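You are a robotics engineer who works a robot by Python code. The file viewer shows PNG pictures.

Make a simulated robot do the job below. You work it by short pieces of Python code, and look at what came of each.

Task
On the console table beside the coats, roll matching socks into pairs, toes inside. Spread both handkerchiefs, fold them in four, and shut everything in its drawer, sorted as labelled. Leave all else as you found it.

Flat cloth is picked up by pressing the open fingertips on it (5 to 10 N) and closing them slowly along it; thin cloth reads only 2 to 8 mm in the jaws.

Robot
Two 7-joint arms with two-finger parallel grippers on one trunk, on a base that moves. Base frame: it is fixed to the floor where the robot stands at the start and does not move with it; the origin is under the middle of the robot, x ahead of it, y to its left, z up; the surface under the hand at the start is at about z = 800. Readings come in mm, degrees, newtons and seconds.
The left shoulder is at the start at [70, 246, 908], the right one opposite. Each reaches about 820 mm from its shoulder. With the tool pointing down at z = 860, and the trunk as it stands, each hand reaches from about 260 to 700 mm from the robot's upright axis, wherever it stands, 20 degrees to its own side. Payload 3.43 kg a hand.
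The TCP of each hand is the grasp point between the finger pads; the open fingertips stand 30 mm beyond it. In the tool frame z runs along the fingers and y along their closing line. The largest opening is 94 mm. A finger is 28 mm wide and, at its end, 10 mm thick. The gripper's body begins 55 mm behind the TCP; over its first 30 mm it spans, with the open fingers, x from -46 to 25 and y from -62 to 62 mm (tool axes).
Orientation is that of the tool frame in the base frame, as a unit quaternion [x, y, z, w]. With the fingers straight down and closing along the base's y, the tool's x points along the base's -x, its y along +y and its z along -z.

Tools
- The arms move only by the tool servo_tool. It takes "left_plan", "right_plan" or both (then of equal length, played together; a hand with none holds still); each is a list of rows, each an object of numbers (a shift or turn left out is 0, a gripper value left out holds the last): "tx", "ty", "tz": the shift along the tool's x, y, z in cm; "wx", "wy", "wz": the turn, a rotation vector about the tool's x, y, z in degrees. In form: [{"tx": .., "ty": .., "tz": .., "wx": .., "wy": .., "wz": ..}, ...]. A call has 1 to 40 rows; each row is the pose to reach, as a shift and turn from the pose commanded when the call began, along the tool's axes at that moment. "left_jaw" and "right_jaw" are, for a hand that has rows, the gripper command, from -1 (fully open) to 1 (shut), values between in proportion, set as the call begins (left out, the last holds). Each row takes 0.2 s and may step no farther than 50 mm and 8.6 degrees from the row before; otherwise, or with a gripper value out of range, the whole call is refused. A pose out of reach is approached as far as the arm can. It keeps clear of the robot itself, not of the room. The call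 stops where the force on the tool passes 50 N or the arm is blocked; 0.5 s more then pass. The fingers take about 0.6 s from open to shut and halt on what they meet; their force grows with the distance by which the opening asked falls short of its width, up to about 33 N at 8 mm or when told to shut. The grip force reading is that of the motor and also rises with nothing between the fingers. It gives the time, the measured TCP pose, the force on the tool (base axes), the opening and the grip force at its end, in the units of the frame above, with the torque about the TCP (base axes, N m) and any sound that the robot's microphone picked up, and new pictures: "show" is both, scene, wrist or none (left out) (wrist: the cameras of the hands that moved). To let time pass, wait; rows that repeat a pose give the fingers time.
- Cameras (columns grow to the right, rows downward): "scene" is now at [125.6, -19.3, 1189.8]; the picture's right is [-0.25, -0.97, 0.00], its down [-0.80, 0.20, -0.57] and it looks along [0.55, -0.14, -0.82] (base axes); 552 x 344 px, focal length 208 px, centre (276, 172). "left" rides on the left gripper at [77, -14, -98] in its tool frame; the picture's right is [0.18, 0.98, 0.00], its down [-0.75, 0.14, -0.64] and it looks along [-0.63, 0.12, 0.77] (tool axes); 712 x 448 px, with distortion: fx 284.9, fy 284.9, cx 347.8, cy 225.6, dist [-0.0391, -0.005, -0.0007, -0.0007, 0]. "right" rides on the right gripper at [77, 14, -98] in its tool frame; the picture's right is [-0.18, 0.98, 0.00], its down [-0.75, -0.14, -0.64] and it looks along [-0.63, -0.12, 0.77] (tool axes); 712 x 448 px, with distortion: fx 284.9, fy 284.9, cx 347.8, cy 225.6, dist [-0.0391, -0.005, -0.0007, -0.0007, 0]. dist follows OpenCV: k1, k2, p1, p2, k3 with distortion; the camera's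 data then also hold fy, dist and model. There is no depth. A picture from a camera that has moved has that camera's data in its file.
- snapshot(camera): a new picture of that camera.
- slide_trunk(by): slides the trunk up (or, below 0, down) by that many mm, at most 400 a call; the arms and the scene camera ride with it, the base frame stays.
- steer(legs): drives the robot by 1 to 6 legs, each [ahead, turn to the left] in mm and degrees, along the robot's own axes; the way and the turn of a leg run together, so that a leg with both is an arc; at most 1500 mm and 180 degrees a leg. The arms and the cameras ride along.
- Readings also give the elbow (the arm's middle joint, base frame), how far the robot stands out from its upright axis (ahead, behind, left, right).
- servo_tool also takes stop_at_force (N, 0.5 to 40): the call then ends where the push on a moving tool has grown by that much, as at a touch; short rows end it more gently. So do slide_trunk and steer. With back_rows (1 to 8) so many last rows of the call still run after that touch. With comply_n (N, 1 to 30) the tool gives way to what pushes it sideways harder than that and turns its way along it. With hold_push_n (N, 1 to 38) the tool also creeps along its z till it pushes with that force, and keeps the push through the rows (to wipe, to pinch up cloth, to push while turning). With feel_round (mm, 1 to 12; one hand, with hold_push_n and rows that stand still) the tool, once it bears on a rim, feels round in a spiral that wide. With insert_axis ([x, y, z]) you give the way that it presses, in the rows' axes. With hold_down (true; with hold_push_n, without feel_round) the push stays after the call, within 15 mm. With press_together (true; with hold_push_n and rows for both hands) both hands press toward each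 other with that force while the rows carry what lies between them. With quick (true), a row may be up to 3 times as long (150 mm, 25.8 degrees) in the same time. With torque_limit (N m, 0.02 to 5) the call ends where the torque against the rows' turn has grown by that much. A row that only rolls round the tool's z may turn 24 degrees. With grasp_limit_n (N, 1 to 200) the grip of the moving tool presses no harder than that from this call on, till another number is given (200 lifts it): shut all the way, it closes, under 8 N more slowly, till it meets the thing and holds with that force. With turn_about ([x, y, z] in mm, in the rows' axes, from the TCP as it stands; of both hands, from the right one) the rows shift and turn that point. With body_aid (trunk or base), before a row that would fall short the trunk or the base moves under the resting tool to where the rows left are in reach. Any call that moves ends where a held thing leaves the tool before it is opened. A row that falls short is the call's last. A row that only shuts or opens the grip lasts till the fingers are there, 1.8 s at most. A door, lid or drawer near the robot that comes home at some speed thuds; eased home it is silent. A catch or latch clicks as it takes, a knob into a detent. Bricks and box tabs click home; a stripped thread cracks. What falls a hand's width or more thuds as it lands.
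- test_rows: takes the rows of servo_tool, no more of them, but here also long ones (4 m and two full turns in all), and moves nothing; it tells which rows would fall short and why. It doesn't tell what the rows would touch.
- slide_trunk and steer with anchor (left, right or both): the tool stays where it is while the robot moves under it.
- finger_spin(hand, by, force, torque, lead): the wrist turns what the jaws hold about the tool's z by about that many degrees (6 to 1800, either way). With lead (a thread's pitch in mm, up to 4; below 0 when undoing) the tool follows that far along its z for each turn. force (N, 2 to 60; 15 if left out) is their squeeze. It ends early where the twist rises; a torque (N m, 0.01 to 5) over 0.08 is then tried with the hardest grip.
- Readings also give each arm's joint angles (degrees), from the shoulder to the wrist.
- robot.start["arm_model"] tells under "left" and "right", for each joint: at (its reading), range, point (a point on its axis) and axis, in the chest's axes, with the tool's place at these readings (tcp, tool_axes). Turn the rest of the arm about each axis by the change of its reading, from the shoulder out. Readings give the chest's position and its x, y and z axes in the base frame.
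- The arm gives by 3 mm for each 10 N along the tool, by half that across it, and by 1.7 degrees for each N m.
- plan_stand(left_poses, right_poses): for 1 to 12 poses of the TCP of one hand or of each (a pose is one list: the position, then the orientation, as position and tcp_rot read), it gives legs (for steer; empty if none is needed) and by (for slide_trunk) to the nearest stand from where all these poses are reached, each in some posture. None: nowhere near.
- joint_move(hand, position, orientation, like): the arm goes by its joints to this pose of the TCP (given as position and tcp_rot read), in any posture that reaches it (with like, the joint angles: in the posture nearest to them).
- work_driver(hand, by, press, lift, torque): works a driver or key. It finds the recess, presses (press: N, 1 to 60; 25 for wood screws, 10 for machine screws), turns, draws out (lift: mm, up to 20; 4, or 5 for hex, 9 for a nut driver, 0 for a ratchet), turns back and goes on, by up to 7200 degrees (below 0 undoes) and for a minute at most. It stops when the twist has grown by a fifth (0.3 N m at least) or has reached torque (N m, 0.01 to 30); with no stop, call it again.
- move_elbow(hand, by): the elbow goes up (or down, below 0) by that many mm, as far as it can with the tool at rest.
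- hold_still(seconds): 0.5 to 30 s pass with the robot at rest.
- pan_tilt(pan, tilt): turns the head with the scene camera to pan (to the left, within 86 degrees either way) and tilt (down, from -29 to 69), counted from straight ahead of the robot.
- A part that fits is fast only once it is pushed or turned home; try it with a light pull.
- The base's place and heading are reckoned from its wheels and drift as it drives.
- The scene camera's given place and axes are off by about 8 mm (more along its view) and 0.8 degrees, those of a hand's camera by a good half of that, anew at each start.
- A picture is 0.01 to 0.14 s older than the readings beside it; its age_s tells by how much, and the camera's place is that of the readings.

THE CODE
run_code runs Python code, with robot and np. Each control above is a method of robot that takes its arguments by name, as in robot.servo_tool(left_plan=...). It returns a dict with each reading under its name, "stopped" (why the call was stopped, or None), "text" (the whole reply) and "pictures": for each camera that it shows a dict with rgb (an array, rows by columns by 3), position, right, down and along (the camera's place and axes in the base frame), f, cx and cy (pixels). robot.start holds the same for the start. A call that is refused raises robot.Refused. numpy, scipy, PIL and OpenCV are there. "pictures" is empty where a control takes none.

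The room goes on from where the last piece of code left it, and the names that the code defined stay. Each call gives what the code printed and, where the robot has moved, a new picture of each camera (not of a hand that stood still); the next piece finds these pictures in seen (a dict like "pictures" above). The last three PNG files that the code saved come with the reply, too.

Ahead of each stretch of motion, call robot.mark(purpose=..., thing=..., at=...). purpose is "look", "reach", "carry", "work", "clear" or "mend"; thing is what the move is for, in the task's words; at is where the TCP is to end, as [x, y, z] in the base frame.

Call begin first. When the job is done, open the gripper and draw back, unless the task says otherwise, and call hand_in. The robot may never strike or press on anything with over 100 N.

Request:
begin()

```text
The code runs in /workdir/runs/start0.
time: 0.0
left_position: [545.4, 135.4, 862.6]
left_tcp_rot: [0.0, 1.0, 0.0, 0.0]
left_contact_force: [0.0, 0.0, 0.0]
left_ft_torque: [0.0, 0.0, 0.0]
left_finger_gap: 94.0
left_grasp_force: 0.0
left_joint angles: [151.2, -3.7, 14.2, 82.6, 19.3, -81.1, 38.8]
left_elbow: [234.0, 220.0, 1147.0]
right_position: [363.0, -218.8, 848.0]
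right_tcp_rot: [-0.001, 1.0, 0.0, 0.001]
right_contact_force: [0.0, 0.0, 0.0]
right_ft_torque: [0.0, 0.0, 0.0]
right_finger_gap: 94.0
right_grasp_force: 0.1
right_joint angles: [152.2, 60.8, 49.6, 129.8, -26.0, -104.9, 90.7]
right_elbow: [162.0, -488.0, 1042.0]
trunk travel left (down, up): [-488.0, 352.0]
robot x, y, heading: [1.1, 0.8, -0.3]
stands out: [600.0, 270.0, 310.0, 560.0]
chest position: [0.1, -0.1, 908.4]
chest axes: [[1.0, 0.0, -0.0001], [0.0, 1.0, 0.0001], [0.0001, -0.0001, 1.0]]
head pan, tilt: [-14.3, 55.2]
at 0 s; pictures: scene, right, left
```

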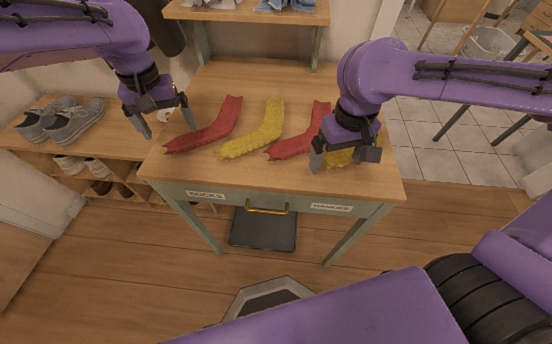

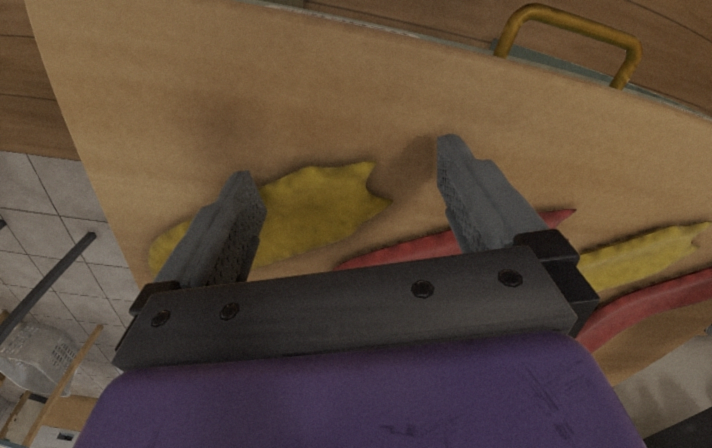

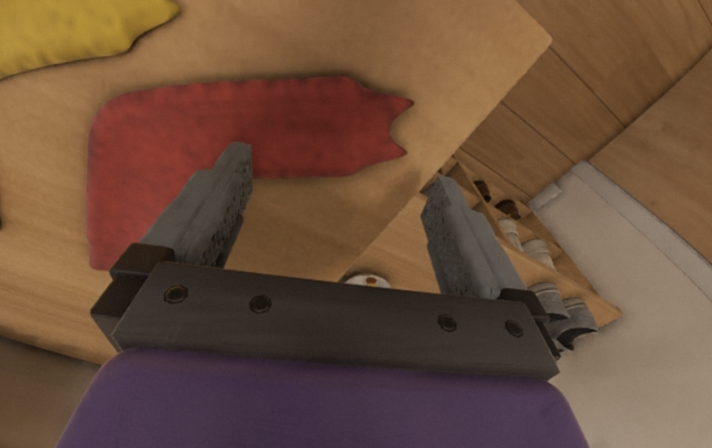

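```python
import numpy as np, cv2, os
from PIL import Image
print(os.getcwd())
print(robot.start.keys())
for k,v in robot.start['pictures'].items():
    print(k,{a:(b if a!='rgb' else b.shape) for a,b in v.items()})
print(robot.start['arm_model'])
def save(p,name,s=3,box=None):
    im=Image.fromarray(p['rgb'] if isinstance(p,dict) else p)
    if box: im=im.crop(box)
    im=im.resize((int(im.width*s),int(im.height*s)),Image.LANCZOS); im.save(name)
save(robot.start['pictures']['scene'],'a.png',3)
print([m for m in dir(robot) if not m.startswith('_')])
```

```text
/workdir/runs/start0
dict_keys(['stopped', 'text', 'time', 'left_position', 'left_tcp_rot', 'left_contact_force', 'left_ft_torque', 'left_finger_gap', 'left_grasp_force', 'left_joint angles', 'left_elbow', 'right_position', 'right_tcp_rot', 'right_contact_force', 'right_ft_torque', 'right_finger_gap', 'right_grasp_force', 'right_joint angles', 'right_elbow', 'trunk travel left (down, up)', 'robot x, y, heading', 'stands out', 'chest position', 'chest axes', 'head pan, tilt', 'pictures', 'arm_model'])
scene {'position': array([ 125.6,  -19.3, 1189.8]), 'right': array([-0.2465, -0.9691,  0.    ]), 'down': array([-0.7957,  0.2024, -0.5709]), 'along': array([ 0.5533, -0.1407, -0.821 ]), 'f': 208.4, 'cx': 276.0, 'cy': 172.0, 'age_s': 0.043, 'rgb': (344, 552, 3)}
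right {'position': array([ 287.6, -204.7,  945.6]), 'right': array([ 1.812e-01,  9.834e-01, -2.000e-04]), 'down': array([ 0.7526, -0.1386,  0.6437]), 'along': array([ 0.633 , -0.1168, -0.7653]), 'f': 284.9, 'cx': 347.8, 'cy': 225.6, 'fy': 284.9, 'dist': array([-0.0391, -0.005 , -0.0007, -0.0007,  0.    ]), 'model': 'radial', 'age_s': 0.014, 'rgb': (448, 712, 3)}
left {'position': array([468.7, 120.8, 959.8]), 'right': array([-1.857e-01,  9.826e-01, -8.000e-04]), 'down': array([0.7525, 0.1427, 0.6429]), 'along': array([ 0.6318,  0.1188, -0.766 ]), 'f': 284.9, 'cx': 347.8, 'cy': 225.6, 'fy': 284.9, 'dist': array([-0.0391, -0.005 , -0.0007, -0.0007,  0.    ]), 'model': 'radial', 'age_s': 0.014, 'rgb': (448, 712, 3)}
{'left': {'at': [151.16, -3.69, 14.19, 82.61, 19.26, -81.13, 38.84], 'range': [[-66.0, 170.0], [-23.0, 147.0], [-147.0, 147.0], [2.0, 144.0], [-164.0, 164.0], [-164.0, 164.0], [-172.0, 172.0]], 'point': [[69.9, 177.1, 0.1], [69.9, 246.4, 0.1], [111.7, 240.8, 76.0], [234.2, 220.5, 238.9], [341.1, 192.7, 227.4], [545.0, 135.6, 144.4], [545.1, 135.6, 89.4]], 'axis': [[0.0, -1.0, 0.0001], [-0.876, 0.0, 0.4823], [-0.4813, 0.0642, -0.8742], [0.2448, 0.9675, -0.0637], [-0.8966, 0.2509, 0.3649], [-0.5432, -0.6746, 0.4998], [-0.0009, 0.0002, 1.0]], 'slides': [False, False, False, False, False, False, False], 'tcp': [545.2, 135.6, -45.6], 'tool_axes': [[-1.0, -0.0004, -0.0009], [-0.0004, 1.0, -0.0002], [0.0009, -0.0002, -1.0]]}, 'right': {'at': [152.16, 60.81, 49.61, 129.75, -26.03, -104.92, 90.66], 'range': [[-66.0, 170.0], [-23.0, 147.0], [-147.0, 147.0], [2.0, 144.0], [-164.0, 164.0], [-164.0, 164.0], [-172.0, 172.0]], 'point': [[69.9, -177.0, 0.1], [69.9, -246.2, 0.1], [89.7, -322.0, 37.6], [162.0, -488.0, 133.4], [241.1, -410.5, 142.7], [362.5, -218.6, 129.8], [362.6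, -218.6, 74.8]], 'axis': [[0.0, -1.0, 0.0001], [0.8843, 0.0, -0.467], [0.2277, -0.873, 0.4313], [-0.4094, 0.3161, 0.8559], [0.5336, 0.8438, -0.0564], [0.8667, 0.0114, -0.4988], [0.0016, -0.0002, -1.0]], 'slides': [False, False, False, False, False, False, False], 'tcp': [362.8, -218.6, -60.2], 'tool_axes': [[-1.0, -0.0016, -0.0016], [-0.0016, 1.0, -0.0002], [0.0016, -0.0002, -1.0]]}}
['Refused', 'start']
at 0 s; pictures: a.png
```

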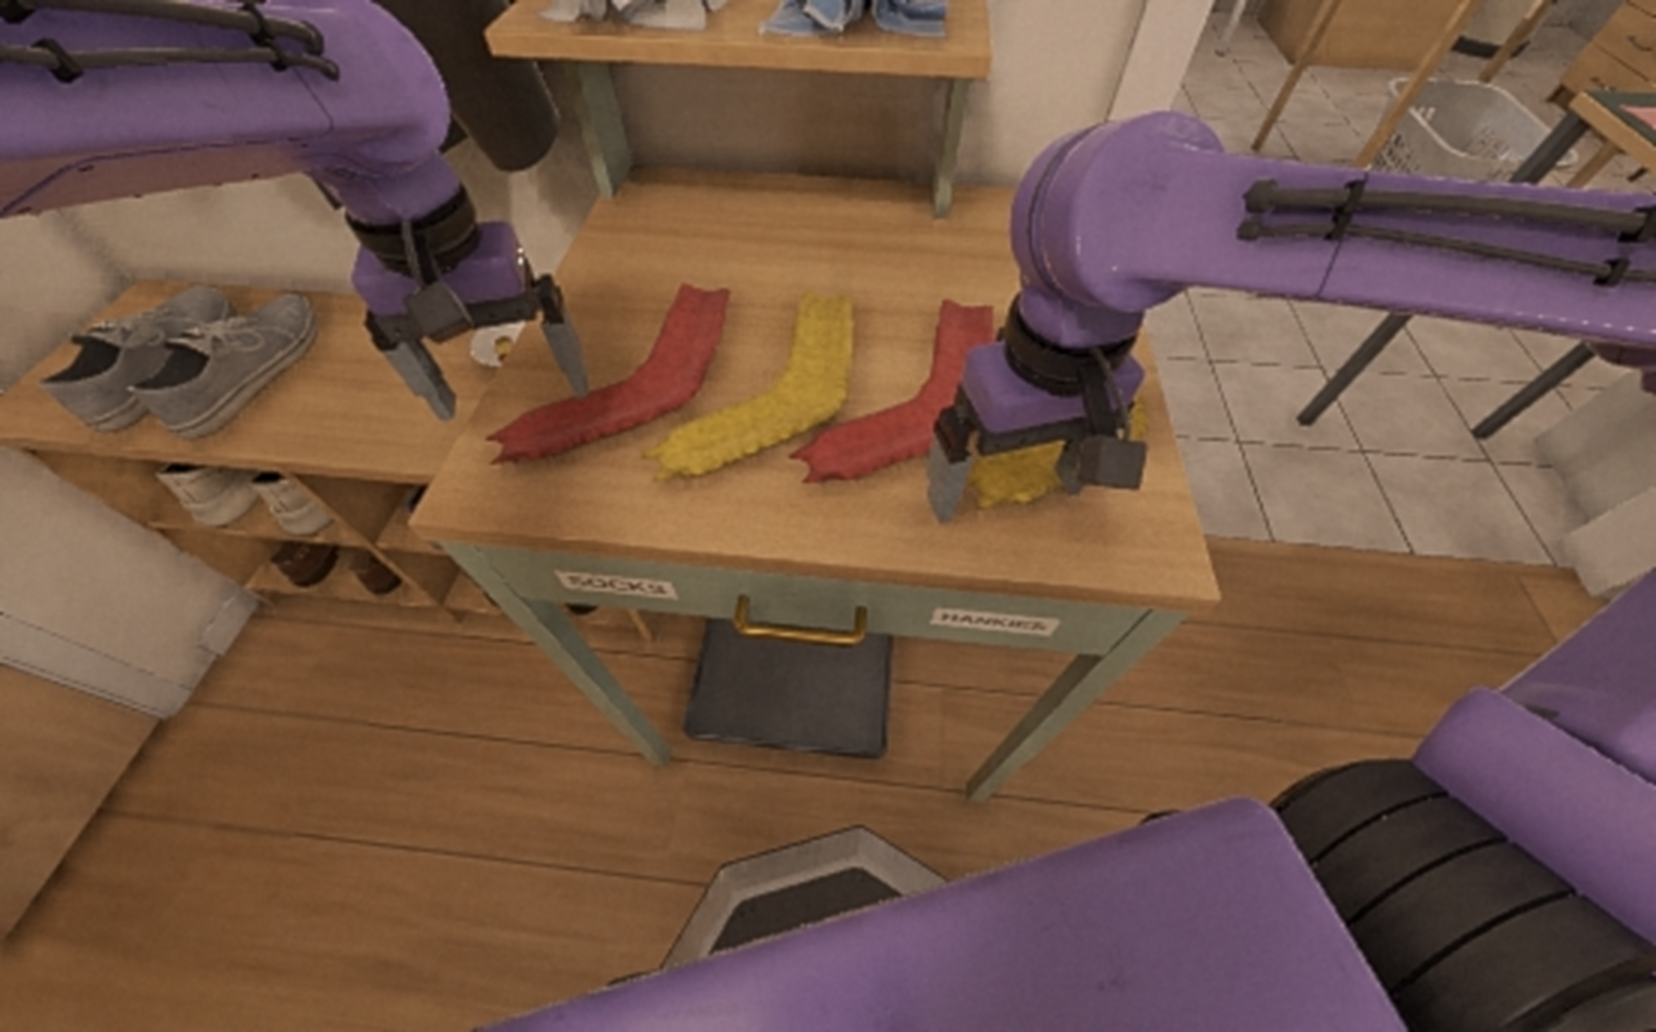

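```python
from scipy.spatial.transform import Rotation as R
def ray(p,u,v):
    x=(u-p['cx'])/p['f']; y=(v-p['cy'])/p.get('fy',p['f'])
    if 'dist' in p:
        K=np.array([[p['f'],0,p['cx']],[0,p['fy'],p['cy']],[0,0,1.]])
        x,y=cv2.undistortPoints(np.array([[[u,v]]],float),K,np.array(p['dist']))[0,0]
    d=np.array(p['right'])*x+np.array(p['down'])*y+np.array(p['along'])
    return np.array(p['position'],float),d/np.linalg.norm(d)
def bp(p,u,v,z=800):
    o,d=ray(p,u,v); return o+d*(z-o[2])/d[2]
def proj(p,X):
    X=np.atleast_2d(np.array(X,float))-np.array(p['position'])
    c=np.stack([X@p['right'],X@p['down'],X@p['along']],1)
    if 'dist' in p:
        K=np.array([[p['f'],0,p['cx']],[0,p['fy'],p['cy']],[0,0,1.]])
        return cv2.projectPoints(c,np.zeros(3),np.zeros(3),K,np.array(p['dist']))[0][:,0]
    return np.stack([c[:,0]/c[:,2]*p['f']+p['cx'],c[:,1]/c[:,2]*p['f']+p['cy']],1)
def tri(*obs):
    A=np.zeros((3,3));b=np.zeros(3);rs=[]
    for p,u,v in obs:
        o,d=ray(p,u,v);M=np.eye(3)-np.outer(d,d);A+=M;b+=M@o;rs.append((o,M))
    X=np.linalg.solve(A,b)
    return X,[float(np.linalg.norm(M@(X-o))) for o,M in rs]
np.set_printoptions(precision=1,suppress=True,linewidth=160)
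S0=robot.start['pictures']['scene'];L0=robot.start['pictures']['left'];R0=robot.start['pictures']['right']
for n,(u,v) in dict(FL=(411,526),FR=(1219,598),BL=(632,168),legL=(607,197),legR=(941,216),rb=(1150,340)).items():
    print(n,bp(S0,u/3,v/3))
print('FL left cam',bp(L0,551,40), tri((S0,411/3,526/3),(L0,551,40)))
print('red toe',tri((S0,487/3,438/3),(L0,407,153)),tri((S0,492/3,463/3),(L0,414,102)))
print('yel',tri((S0,658/3,480/3),(R0,712,222)))
print('red2',tri((S0,806/3,482/3),(R0,575,210)))
print('handle',tri((S0,742/3,628/3),(R0,637,45)),tri((S0,858/3,638/3),(R0,522,10)))
robot.mark(purpose='look',thing='handkerchiefs on the shelf',at=[545,135,863])
r=robot.pan_tilt(pan=-16,tilt=25)
S1=r['pictures']['scene'];save(S1,'a.png',3)
```

```text
FL [456.6 219.7 800. ]
FR [ 253.9 -332.7  800. ]
BL [957.1  19.8 800. ]
legL [895.6  53.3 800. ]
legR [ 760.2 -313.6  800. ]
rb [ 509.5 -430.7  800. ]
FL left cam [466.  221.1 800. ] (array([465.9, 226.9, 789.5]), [0.6835734483990352, 0.6835734483988762])
red toe (array([539.4, 171.4, 795.6]), [0.07801675657831773, 0.07801675657828298]) (array([509. , 165.5, 796.5]), [0.03482424837260682, 0.03482424837254991])
yel (array([452.9,  35.5, 801.5]), [0.703348092445321, 0.7033480924453173])
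red2 (array([423.2, -77.2, 800. ]), [0.8584459878149299, 0.8584459878149365])
handle (array([348.5,  -5.3, 721.3]), [2.506183476851294, 2.506183476851335]) (array([316.6, -94.2, 722.5]), [2.5291930264805265, 2.5291930264804536])
at 1 s; pictures: scene, a.png
```

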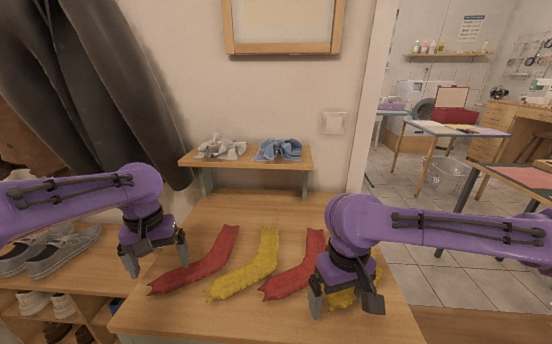

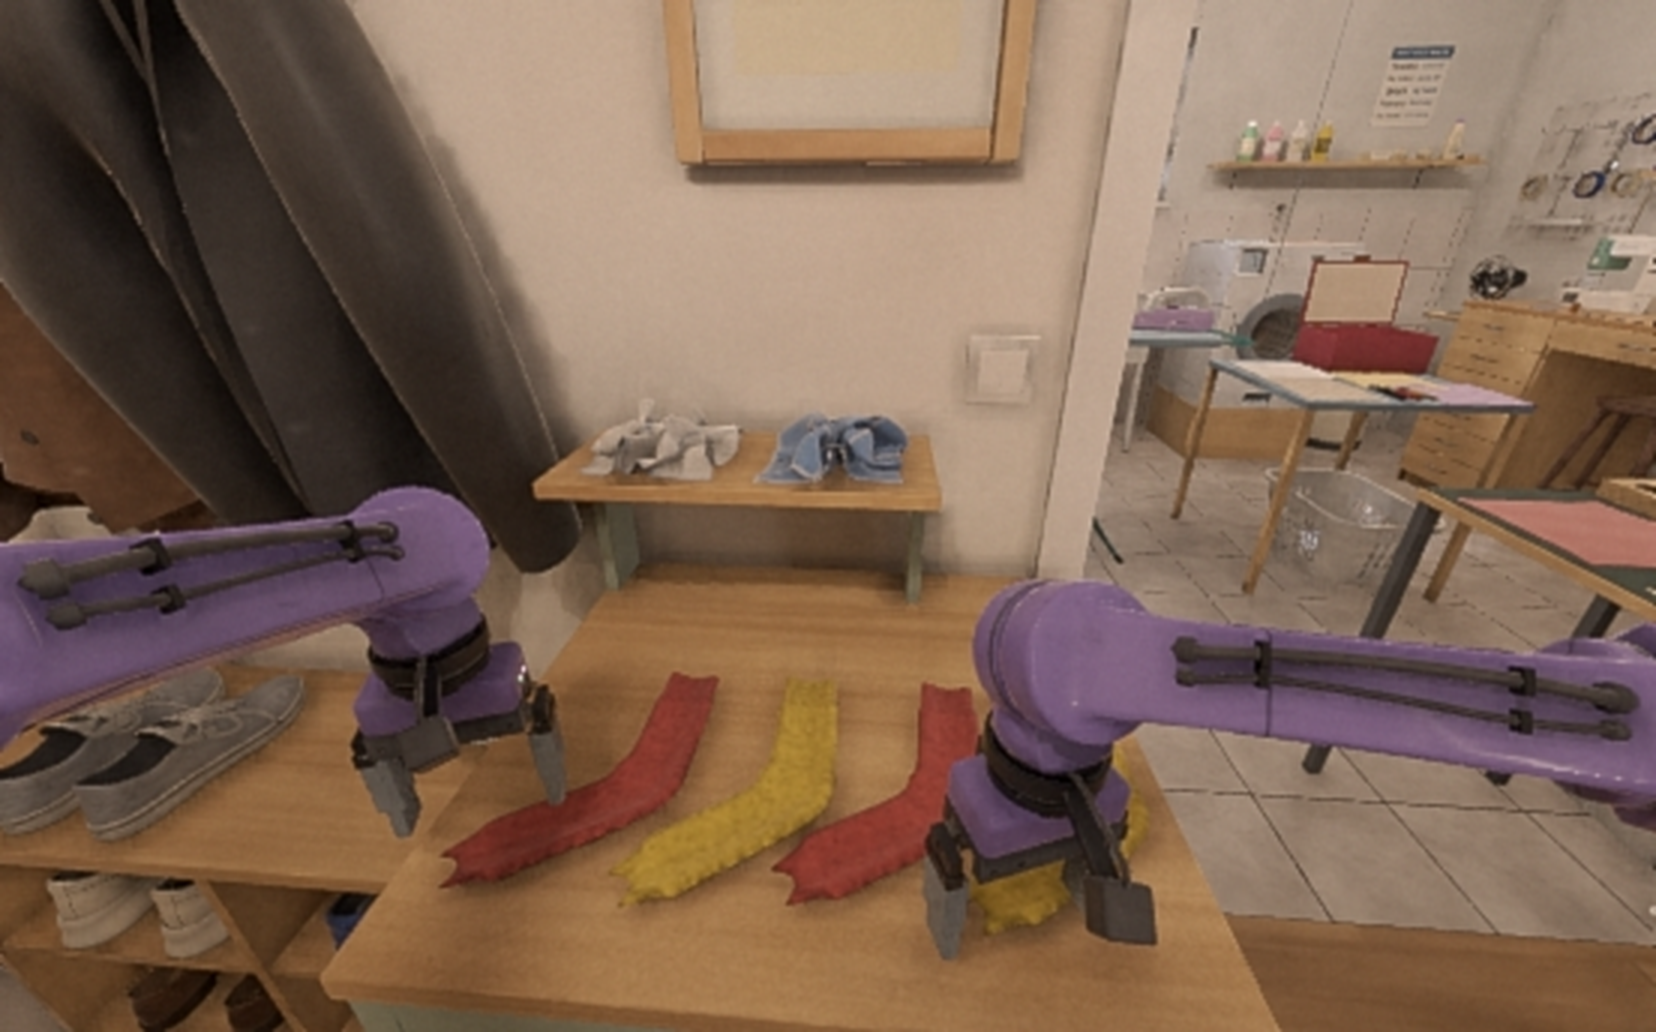

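```python
from PIL import ImageDraw
TH=np.radians(-20.4); O=np.array([357.,-56.,0]); ZT=797.
def setframe(th,o):
    global TH,O,U,V,RT
    TH=th;O=np.array([o[0],o[1],0.]);U=np.array([np.cos(TH),np.sin(TH),0]);V=np.array([-np.sin(TH),np.cos(TH),0]);RT=np.stack([U,V,[0,0,1]],1)
setframe(TH,O)
def T2B(u,v,h=0): return O+U*u+V*v+np.array([0,0,ZT+h])
def B2T(X):
    X=np.array(X,float)-O; return np.array([X@U,X@V,X[2]-ZT])
def ortho(p,h=0,ur=(-40,560),vr=(-330,330),s=2,grid=50,name=None):
    us=np.arange(ur[1],ur[0],-1/s);vs=np.arange(vr[1],vr[0],-1/s)
    UU,VV=np.meshgrid(us,vs,indexing='ij')
    X=O+UU[...,None]*U+VV[...,None]*V+np.array([0,0,ZT+h])
    Y=X.reshape(-1,3)-np.array(p['position'])
    c=np.stack([Y@p['right'],Y@p['down'],Y@p['along']],1)
    x=c[:,0]/c[:,2];y=c[:,1]/c[:,2];r2=x*x+y*y
    if 'dist' in p:
        k1,k2,p1,p2,k3=p['dist'];k=1+k1*r2+k2*r2*r2
        x,y=x*k+2*p1*x*y+p2*(r2+2*x*x),y*k+p1*(r2+2*y*y)+2*p2*x*y
    px=x*p['f']+p['cx'];py=y*p['f']+p['cy'];bad=(c[:,2]<=0)|(r2>3.2);px[bad]=-10
    im=cv2.remap(np.ascontiguousarray(p['rgb']),px.reshape(UU.shape).astype('f4'),py.reshape(UU.shape).astype('f4'),cv2.INTER_CUBIC)
    raw=im.copy();im=Image.fromarray(im)
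    if grid:
        d=ImageDraw.Draw(im,'RGBA')
        for u in range(int(np.ceil(ur[0]/grid)*grid),int(ur[1])+1,grid):
            y=(ur[1]-u)*s;d.line([(0,y),(im.width,y)],fill=(0,255,255,70));d.text((2,y),str(u),fill=(255,255,255,255))
        for v in range(int(np.ceil(vr[0]/grid)*grid),int(vr[1])+1,grid):
            x=(vr[1]-v)*s;d.line([(x,0),(x,im.height)],fill=(0,255,255,70));d.text((x+2,2),str(v),fill=(255,255,255,255))
    if name: im.save(name)
    return im,raw
ortho(S0,name='a.png');ortho(S1,name='b.png');
a=ortho(L0,ur=(-20,330),vr=(0,330),s=2)[0];b=ortho(R0,ur=(-20,330),vr=(-330,100),s=2)[0]
def hcat(ims,name):
    W=sum(i.width for i in ims);H=max(i.height for i in ims);o=Image.new('RGB',(W,H));x=0
    for i in ims:o.paste(i,(x,0));x+=i.width
    o.save(name)
hcat([a,b],'c.png')
```

```text
at 1 s; pictures: a.png, b.png, c.png
```

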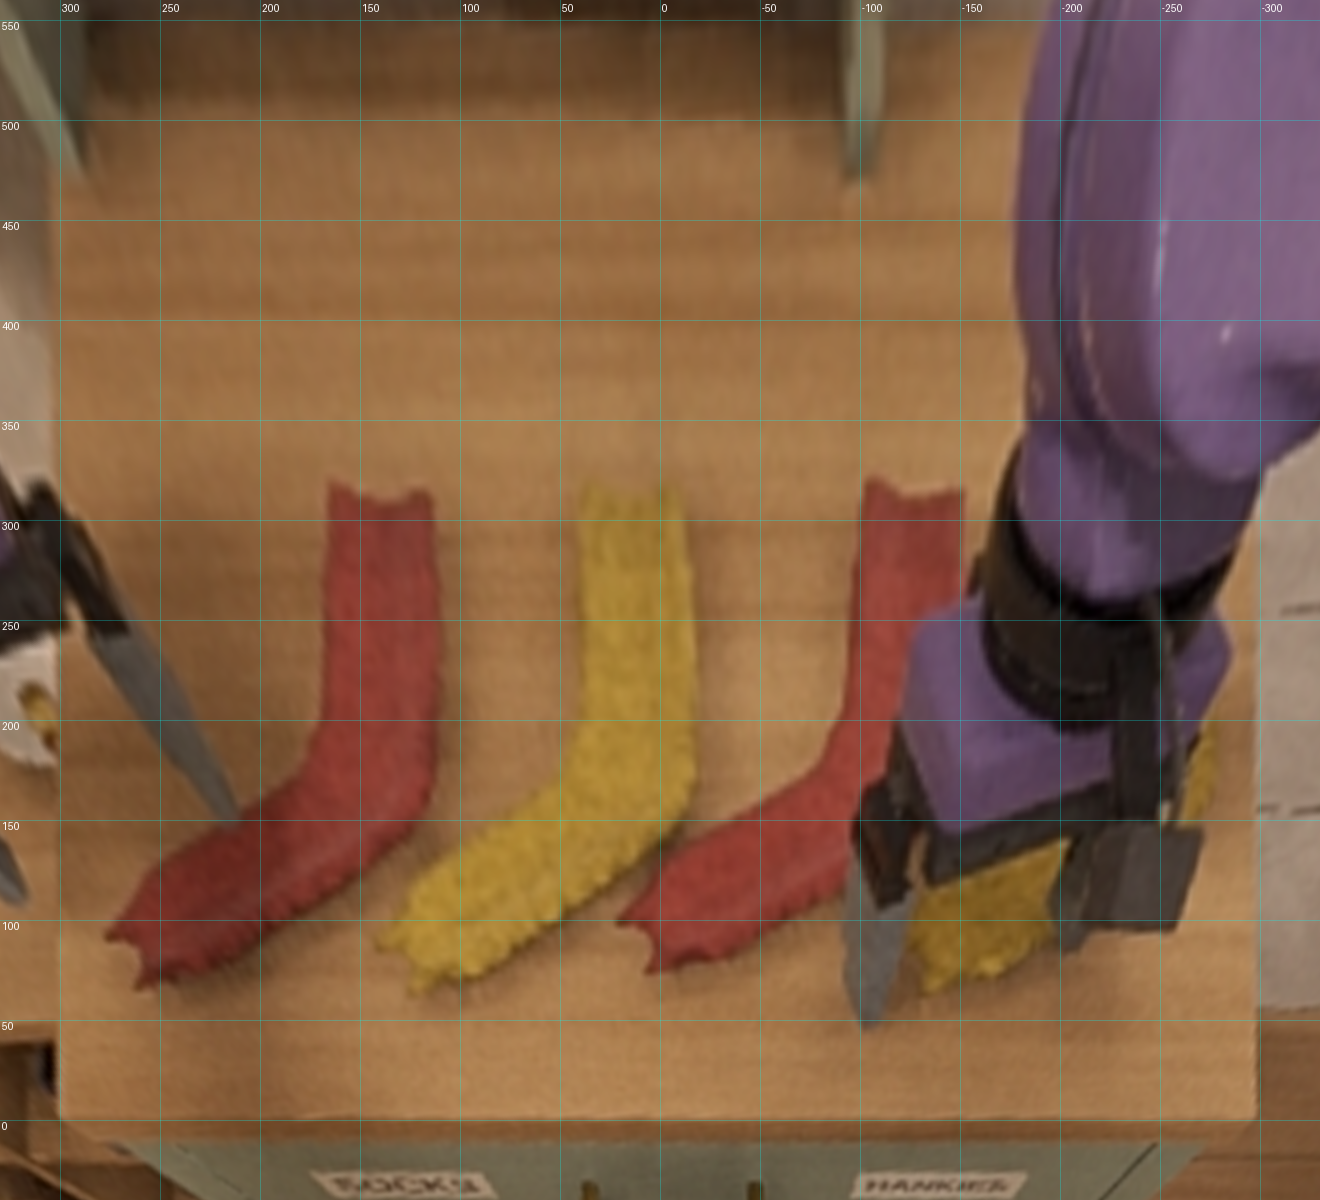

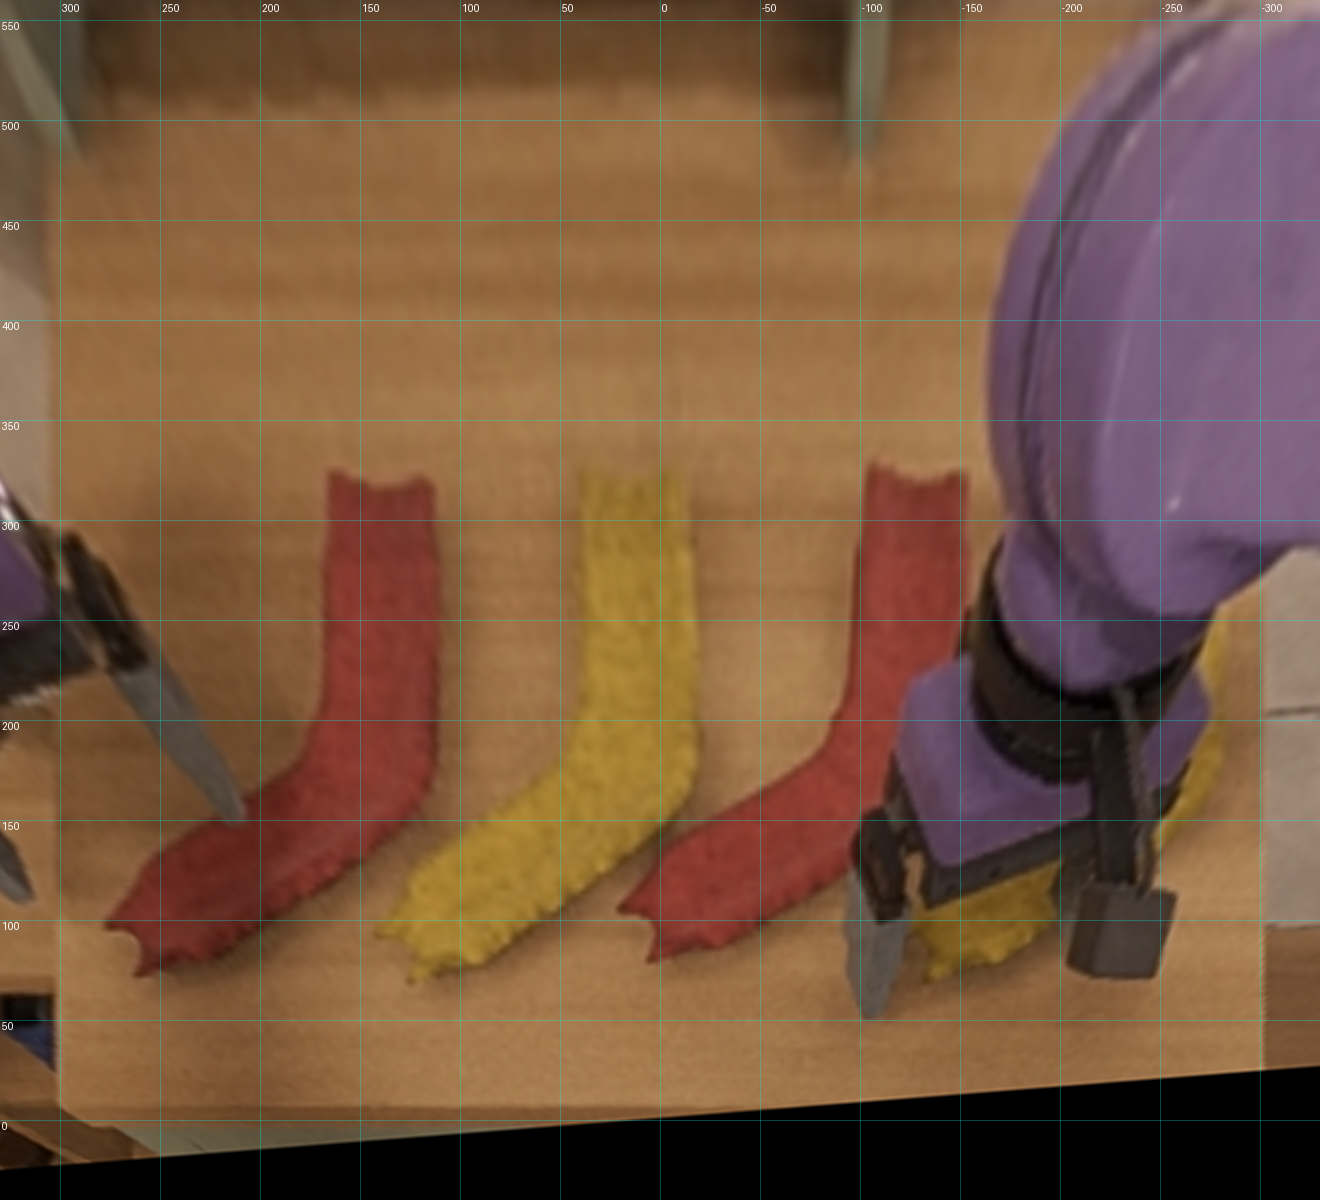

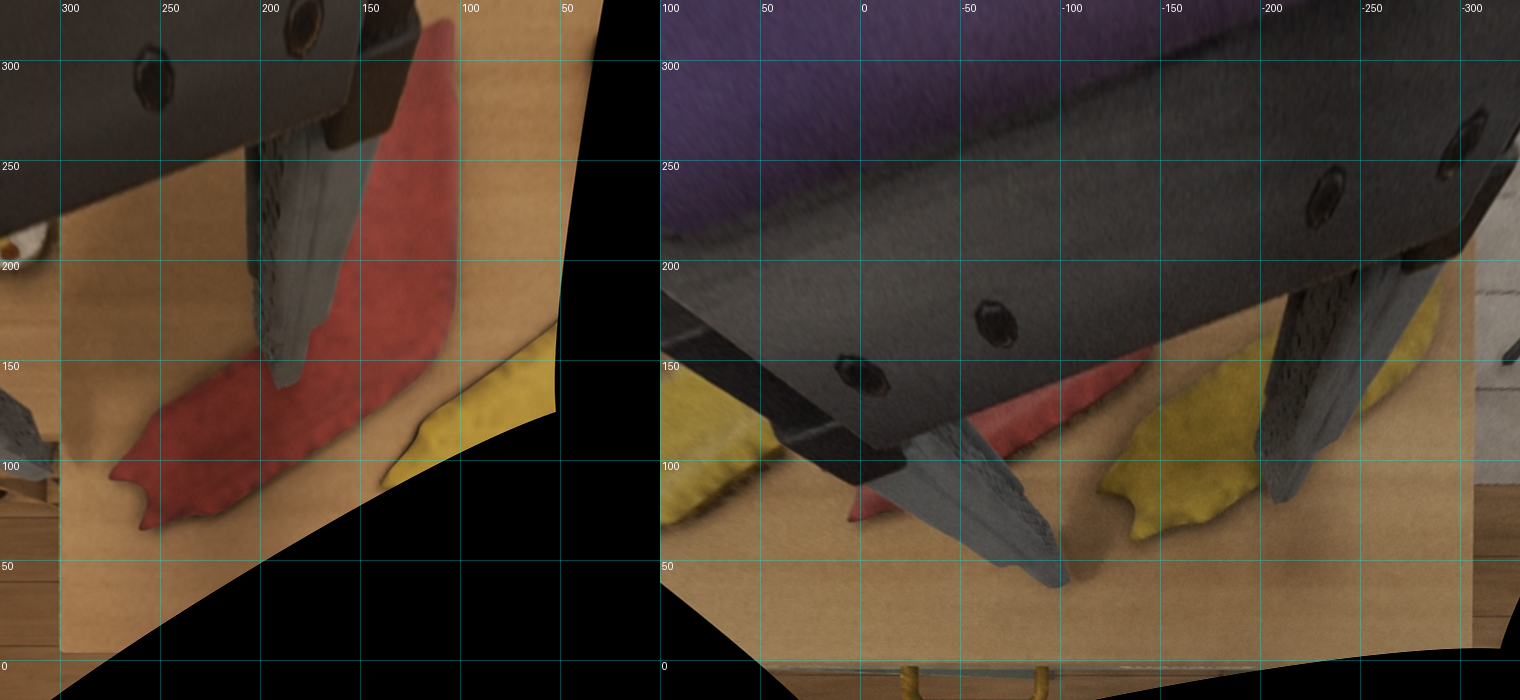

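```python
save(L0,'a.png',3.5,(60,20,460,290));save(R0,'b.png',3,(130,100,712,360));save(S1,'c.png',10,(170,120,330,210))
AM=robot.start['arm_model']
def fk(side,q,full=False):
    m=AM[side];Rm=np.eye(3);t=np.zeros(3);pts=[];axs=[]
    for i in range(7):
        a=np.array(m['axis'][i]);a=a/np.linalg.norm(a);p=np.array(m['point'][i])
        pts.append(Rm@p+t);axs.append(Rm@a)
        Ri=R.from_rotvec(a*np.radians(q[i]-m['at'][i])).as_matrix()
        t=Rm@(p-Ri@p)+t;Rm=Rm@Ri
    P=Rm@np.array(m['tcp'])+t;A=Rm@np.array(m['tool_axes']).T
    return (P,A,np.array(pts),np.array(axs)) if full else (P,A)
for s in ('left','right'):
    P,A,pts,axs=fk(s,AM[s]['at'],True);print(P,np.linalg.norm(np.diff(pts,axis=0),axis=1))
    P,A,pts,axs=fk(s,[90,0,0,2,0,0,0],True);print(P,A,pts,np.round(axs*100))
print(robot.start['text'])
```

```text
[545.2 135.6 -45.6] [ 69.3  86.8 204.8 111.1 227.4  55. ]
[884.6 246.4 -18.2] [[-0. -0.  1.]
 [ 0.  1.  0.]
 [-1.  0. -0.]] [[ 69.9 177.1   0.1]
 [ 69.9 246.4   0.1]
 [156.7 246.4   0.1]
 [359.4 246.4 -29.5]
 [467.4 246.4  -3.6]
 [694.7 246.3 -11.6]
 [749.7 246.4 -13.5]] [[   0. -100.    0.]
 [  -0.    0.  100.]
 [-100.   -0.   -0.]
 [  -0.  100.   -0.]
 [-100.   -0.    3.]
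 [ -50.  -87.    2.]
 [-100.   -0.    3.]]
[ 362.8 -218.6  -60.2] [ 69.2  86.9 204.8 111.1 227.4  55. ]
[ 884.7 -246.2  -18.1] [[-0. -0.  1.]
 [ 0.  1.  0.]
 [-1.  0. -0.]] [[  69.9 -177.     0.1]
 [  69.9 -246.2    0.1]
 [ 156.7 -246.2    0.1]
 [ 359.5 -246.2  -29.4]
 [ 467.5 -246.2   -3.5]
 [ 694.8 -246.3  -11.4]
 [ 749.8 -246.3  -13.4]] [[   0. -100.    0.]
 [   0.   -0. -100.]
 [ 100.   -0.    0.]
 [   0.  100.   -0.]
 [ 100.   -0.   -3.]
 [  50.  -87.   -2.]
 [ 100.    0.   -3.]]
time: 0.0
left_position: [545.4, 135.4, 862.6]
left_tcp_rot: [0.0, 1.0, 0.0, 0.0]
left_contact_force: [0.0, 0.0, 0.0]
left_ft_torque: [0.0, 0.0, 0.0]
left_finger_gap: 94.0
left_grasp_force: 0.0
left_joint angles: [151.2, -3.7, 14.2, 82.6, 19.3, -81.1, 38.8]
left_elbow: [234.0, 220.0, 1147.0]
right_position: [363.0, -218.8, 848.0]
right_tcp_rot: [-0.001, 1.0, 0.0, 0.001]
right_contact_force: [0.0, 0.0, 0.0]
right_ft_torque: [0.0, 0.0, 0.0]
right_finger_gap: 94.0
right_grasp_force: 0.1
right_joint angles: [152.2, 60.8, 49.6, 129.8, -26.0, -104.9, 90.7]
right_elbow: [162.0, -488.0, 1042.0]
trunk travel left (down, up): [-488.0, 352.0]
robot x, y, heading: [1.1, 0.8, -0.3]
stands out: [600.0, 270.0, 310.0, 560.0]
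chest position: [0.1, -0.1, 908.4]
chest axes: [[1.0, 0.0, -0.0001], [0.0, 1.0, 0.0001], [0.0001, -0.0001, 1.0]]
head pan, tilt: [-14.3, 55.2]
at 1 s; pictures: a.png, b.png, c.png
```

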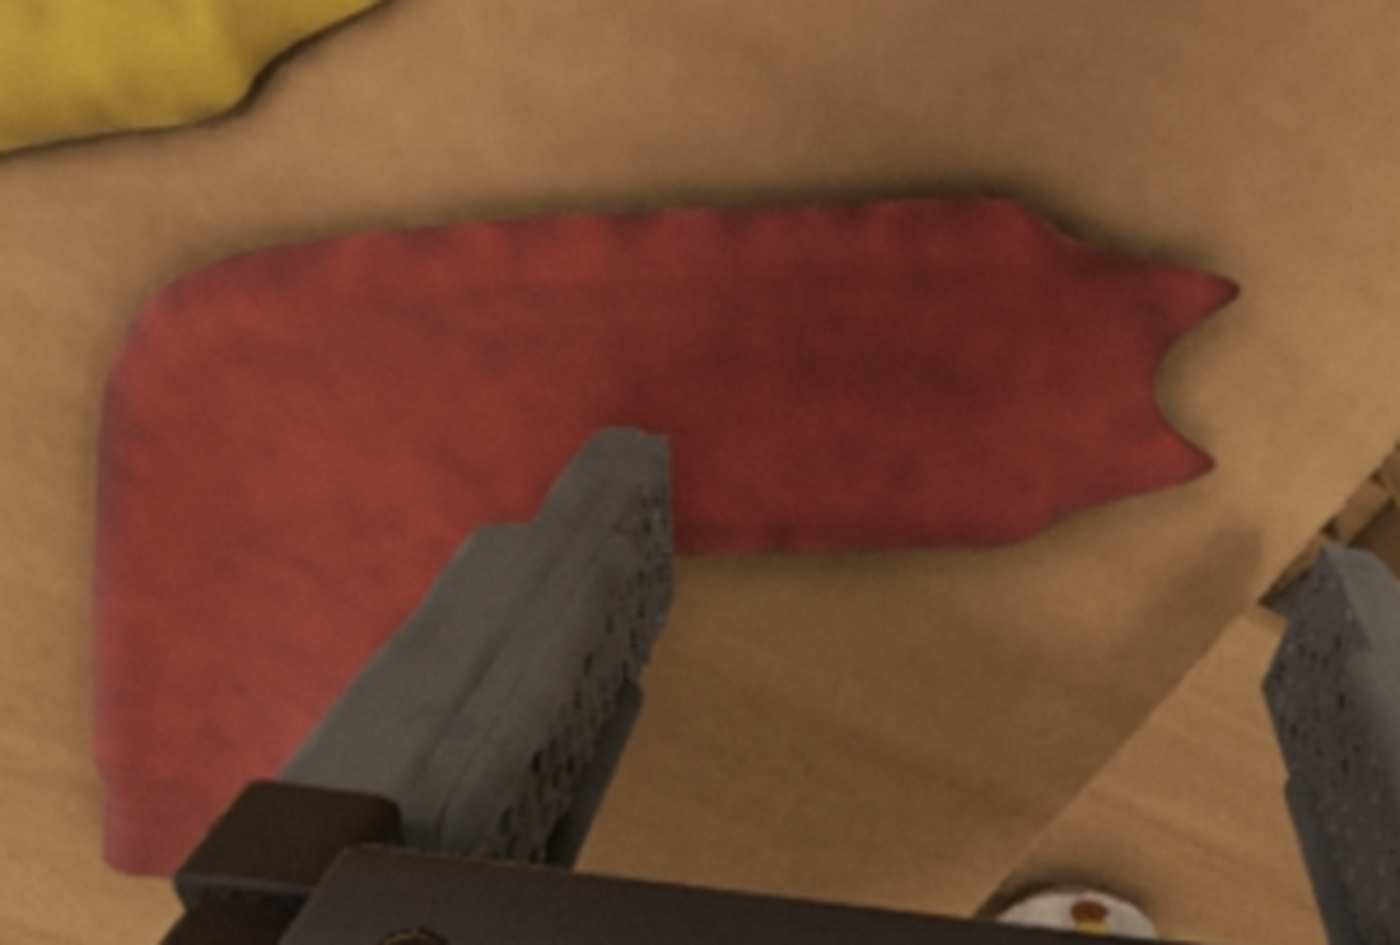

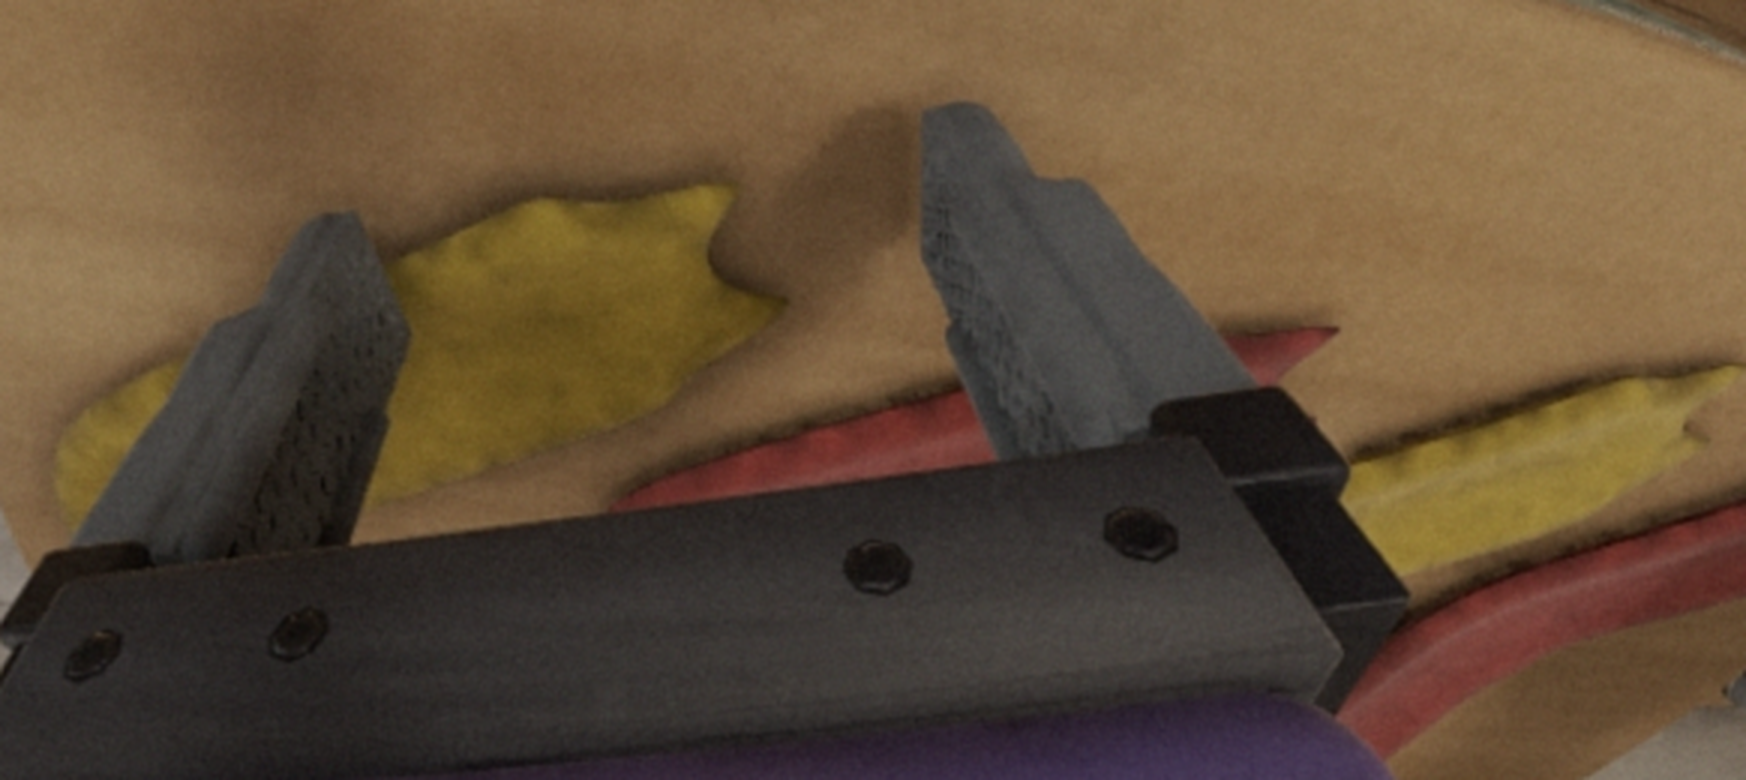

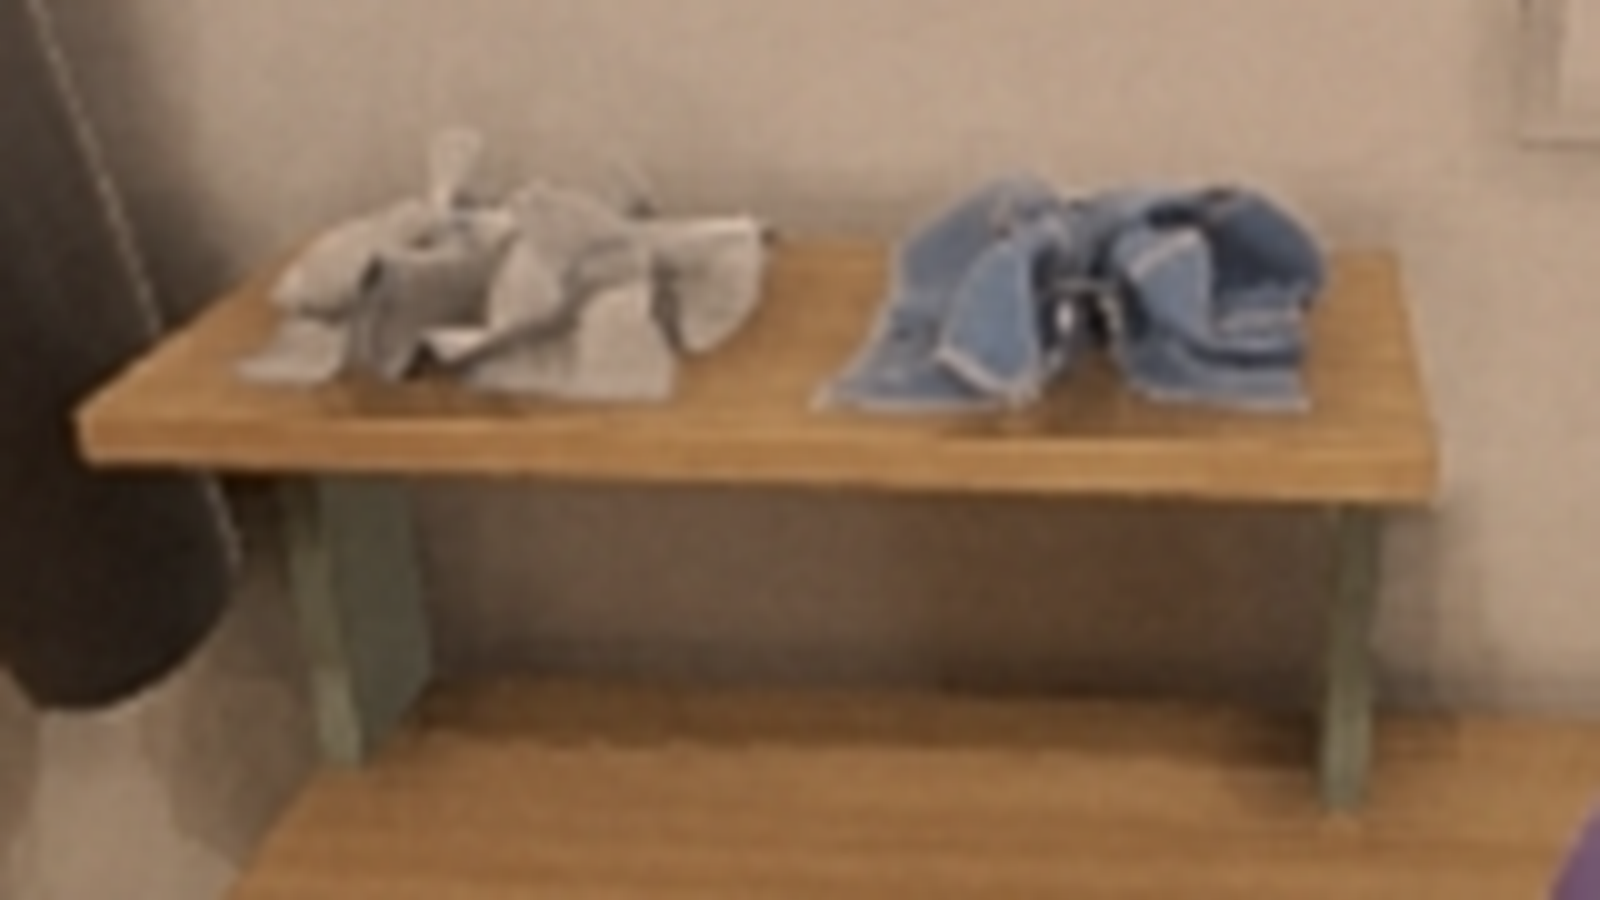

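```python
for n,(u,v) in dict(legFL=(660,765),legFR=(975,800),trayFL=(686,735),trayFR=(884,757)).items():
    print(n,B2T(bp(S0,u/3,v/3,0)),bp(S0,u/3,v/3,0))
for z in (100,200,300):
    print('base',z,[bp(S0,u/3,v/3,z) for u,v in ((720,867),(862,826),(665,968),(945,880))])
def bpplane(p,u,v,n,d):
    o,dd=ray(p,u,v);o2=B2T(o);d2=RT.T@dd;n=np.array(n,float);return o2+d2*(d-o2@n)/(d2@n)
print('shelf FL',bpplane(S1,535/3,484/3,[0,1,0],302),bpplane(S0,487/3,35/3,[0,1,0],302))
print('shelf FR',bpplane(S1,940/3,492/3,[0,1,0],-118),bpplane(S0,990/3,58/3,[0,1,0],-118))
print('shelf BR',bpplane(S1,929/3,436/3,[0,1,0],-118))
print('table back',B2T(bp(S1,640/3,565/3,ZT)),B2T(bp(S1,1035/3,578/3,ZT)))
print('frame',bpplane(S1,680/3,165/3,[1,0,0],540),bpplane(S1,1018/3,163/3,[1,0,0],540))
print('drawer',[bpplane(S0,u/3,v/3,[1,0,0],15) for u,v in ((470,548),(525,598),(1148,612),(1100,652),(615,585),(995,621))])
print('handle',B2T([348.5,-5.3,721.3]),B2T([316.6,-94.2,722.5]))
print('robot',B2T([0,0,0]),B2T([70,246,908]),B2T([70,-246,908]))
from scipy.optimize import least_squares
def ik(side,P,A,q0,wq=0.02,iters=60):
    m=AM[side];lo=np.array(m['range'])[:,0]+3;hi=np.array(m['range'])[:,1]-3;q=np.clip(np.array(q0,float),lo,hi)
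    for it in range(iters):
        p,a,pts,axs=fk(side,q,True)
        e=np.r_[(P-p)/200,R.from_matrix(A@a.T).as_rotvec()]
        if np.linalg.norm(e)<2e-3:break
        J=np.r_[np.cross(axs,p-pts).T/200,axs.T]
        w=np.ones(7)
        for k in range(2):
            Jw=J*w;dq=np.degrees(w*(Jw.T@np.linalg.solve(Jw@Jw.T+2e-3*np.eye(6),e)))
            w=np.where(((q<=lo+1e-6)&(dq<0))|((q>=hi-1e-6)&(dq>0)),0,w)
        dq*=min(1,20/max(1e-9,abs(dq).max()));q=np.clip(q+dq,lo,hi)
    return q,float(np.linalg.norm(e[:3])*200),float(np.degrees(np.linalg.norm(e[3:])))
```

```text
legFL [  13.   286.5 -797. ] [469.1 208.    0. ]
legFR [  14.7 -280.4 -797. ] [ 273.1 -323.9    0. ]
trayFL [  70.3  252.2 -797. ] [510.8 155.9   0. ]
trayFR [  70.3 -117.  -797. ] [ 382.2 -190.1    0. ]
base 100 [array([268. , 114.7, 100. ]), array([ 269.1, -111.1,  100. ]), array([163. , 208.9, 100. ]), array([ 167.1, -212.3,  100. ])]
base 200 [array([254.9, 102.4, 200. ]), array([ 255.9, -102.7,  200. ]), array([159.5, 187.9, 200. ]), array([ 163.3, -194.6,  200. ])]
base 300 [array([241.9,  90.1, 300. ]), array([242.7, -94.3, 300. ]), array([156.1, 167. , 300. ]), array([ 159.5, -176.8,  300. ])]
shelf FL [367.4 302.  197.4] [360.9 302.  194.6]
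shelf FR [ 420.8 -118.   179.8] [ 416.8 -118.   174.6]
shelf BR [ 601.2 -118.   184.8]
table back [548.6 281.7   0. ] [ 555.9 -271.9    0. ]
frame [540.  169.9 497.5] [ 540.  -183.1  497.2]
drawer [array([ 15. , 283.2, -54.8]), array([  15. ,  271.7, -143.4]), array([  15. , -273.4,  -54.6]), array([  15. , -265.2, -137. ]), array([ 15. , 170.1, -97.5]), array([  15. , -163.2,  -95.9])]
handle [-25.6  44.6 -75.7] [-24.6 -49.9 -74.5]
robot [-354.1  -72.  -797. ] [-374.3  183.   111. ] [-202.8 -278.1  111. ]
at 1 s; pictures: none, as the robot has not moved
```

```python
ST={}
def upd(r):
    for k,v in r.items():
        if k not in('pictures','text'):ST[k]=v
    return r
upd(robot.start)
def pose(s): return np.array(ST[s+'_position'],float),R.from_quat(ST[s+'_tcp_rot']).as_matrix()
def rep(r,sides=('left','right')):
    upd(r)
    print('t',r.get('time'),'stopped:',r.get('stopped'))
    for s in sides:
        P,A=pose(s)
        print(' ',s,'T',B2T(P),'tip',B2T(P+30*A[:,2]),'F',RT.T@np.array(ST[s+'_contact_force']),'gap',ST[s+'_finger_gap'],'gf',ST[s+'_grasp_force'],'q',np.round(ST[s+'_joint angles']).astype(int))
    return r
robot.mark(purpose='reach',thing='red sock',at=[625,135,963])
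r=rep(robot.slide_trunk(by=100))
r=rep(robot.steer(legs=[[80,0]]));print(r['text'])
r=rep(robot.pan_tilt(pan=-14,tilt=55))
S2=r['pictures']['scene'];L2=robot.snapshot(camera='left')['pictures']['left'];R2=robot.snapshot(camera='right')['pictures']['right']
ortho(S2,h=5,ur=(-40,400),name='a.png')
hcat([ortho(L2,h=5,ur=(-20,400),vr=(-100,330),s=1.8)[0],ortho(R2,h=5,ur=(-20,400),vr=(-330,100),s=1.8)[0]],'b.png')
```

```text
t 3.1 stopped: None
  left T [110.2 244.9 164.2] tip [110.1 244.8 134.2] F [ 0.2  0.2 -0.7] gap 94.0 gf 0.0 q [151  -4  14  83  19 -81  39]
  right T [  62.8 -150.7  150.7] tip [  62.8 -150.7  120.7] F [ 0.4 -0.2 -0.6] gap 94.0 gf 0.1 q [ 152   61   50  130  -26 -105   91]
t 4.8 stopped: None
  left T [183.6 271.4 166.2] tip [183.7 271.4 136.2] F [-0.6 -0.1  0.2] gap 94.0 gf 0.1 q [151  -4  14  83  19 -81  39]
  right T [ 135.5 -124.3  151.3] tip [ 135.6 -124.2  121.3] F [-0.2 -0.9  0.8] gap 94.0 gf 0.0 q [ 152   61   50  130  -26 -105   91]
time: 4.8
left_position: [623.7, 134.4, 963.2]
left_tcp_rot: [0.001, 1.0, 0.0, 0.001]
left_contact_force: [-0.6, 0.1, 0.2]
left_ft_torque: [-0.03, -0.07, 0.0]
left_finger_gap: 94.0
left_grasp_force: 0.1
left_joint angles: [151.2, -3.7, 14.2, 82.7, 19.2, -81.1, 38.8]
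left_elbow: [314.0, 220.0, 1248.0]
right_position: [440.7, -219.7, 948.3]
right_tcp_rot: [0.0, 1.0, 0.0, 0.001]
right_contact_force: [-0.5, -0.8, 0.8]
right_ft_torque: [0.13, -0.07, 0.0]
right_finger_gap: 94.0
right_grasp_force: 0.0
right_joint angles: [152.0, 60.9, 49.7, 129.8, -26.1, -105.0, 90.7]
right_elbow: [240.0, -489.0, 1141.0]
trunk travel left (down, up): [-589.0, 251.0]
robot x, y, heading: [78.6, 2.9, 0.2]
stands out: [600.0, 270.0, 310.0, 560.0]
chest position: [78.2, 0.0, 1008.7]
chest axes: [[1.0, -0.002, 0.0008], [0.002, 1.0, 0.0], [-0.0008, 0.0, 1.0]]
head pan, tilt: [-15.9, 25.1]
t 6.1 stopped: None
  left T [184.3 271.6 165.7] tip [184.3 271.6 135.7] F [ 0.   0.4 -0.2] gap 94.0 gf 0.0 q [151  -4  14  83  19 -81  39]
  right T [ 136.3 -124.   151. ] tip [ 136.3 -124.   121. ] F [ 0.6 -0.1  0.3] gap 94.0 gf 0.1 q [ 152   61   50  130  -26 -105   91]
at 6 s; pictures: scene, right, left, a.png, b.png
```

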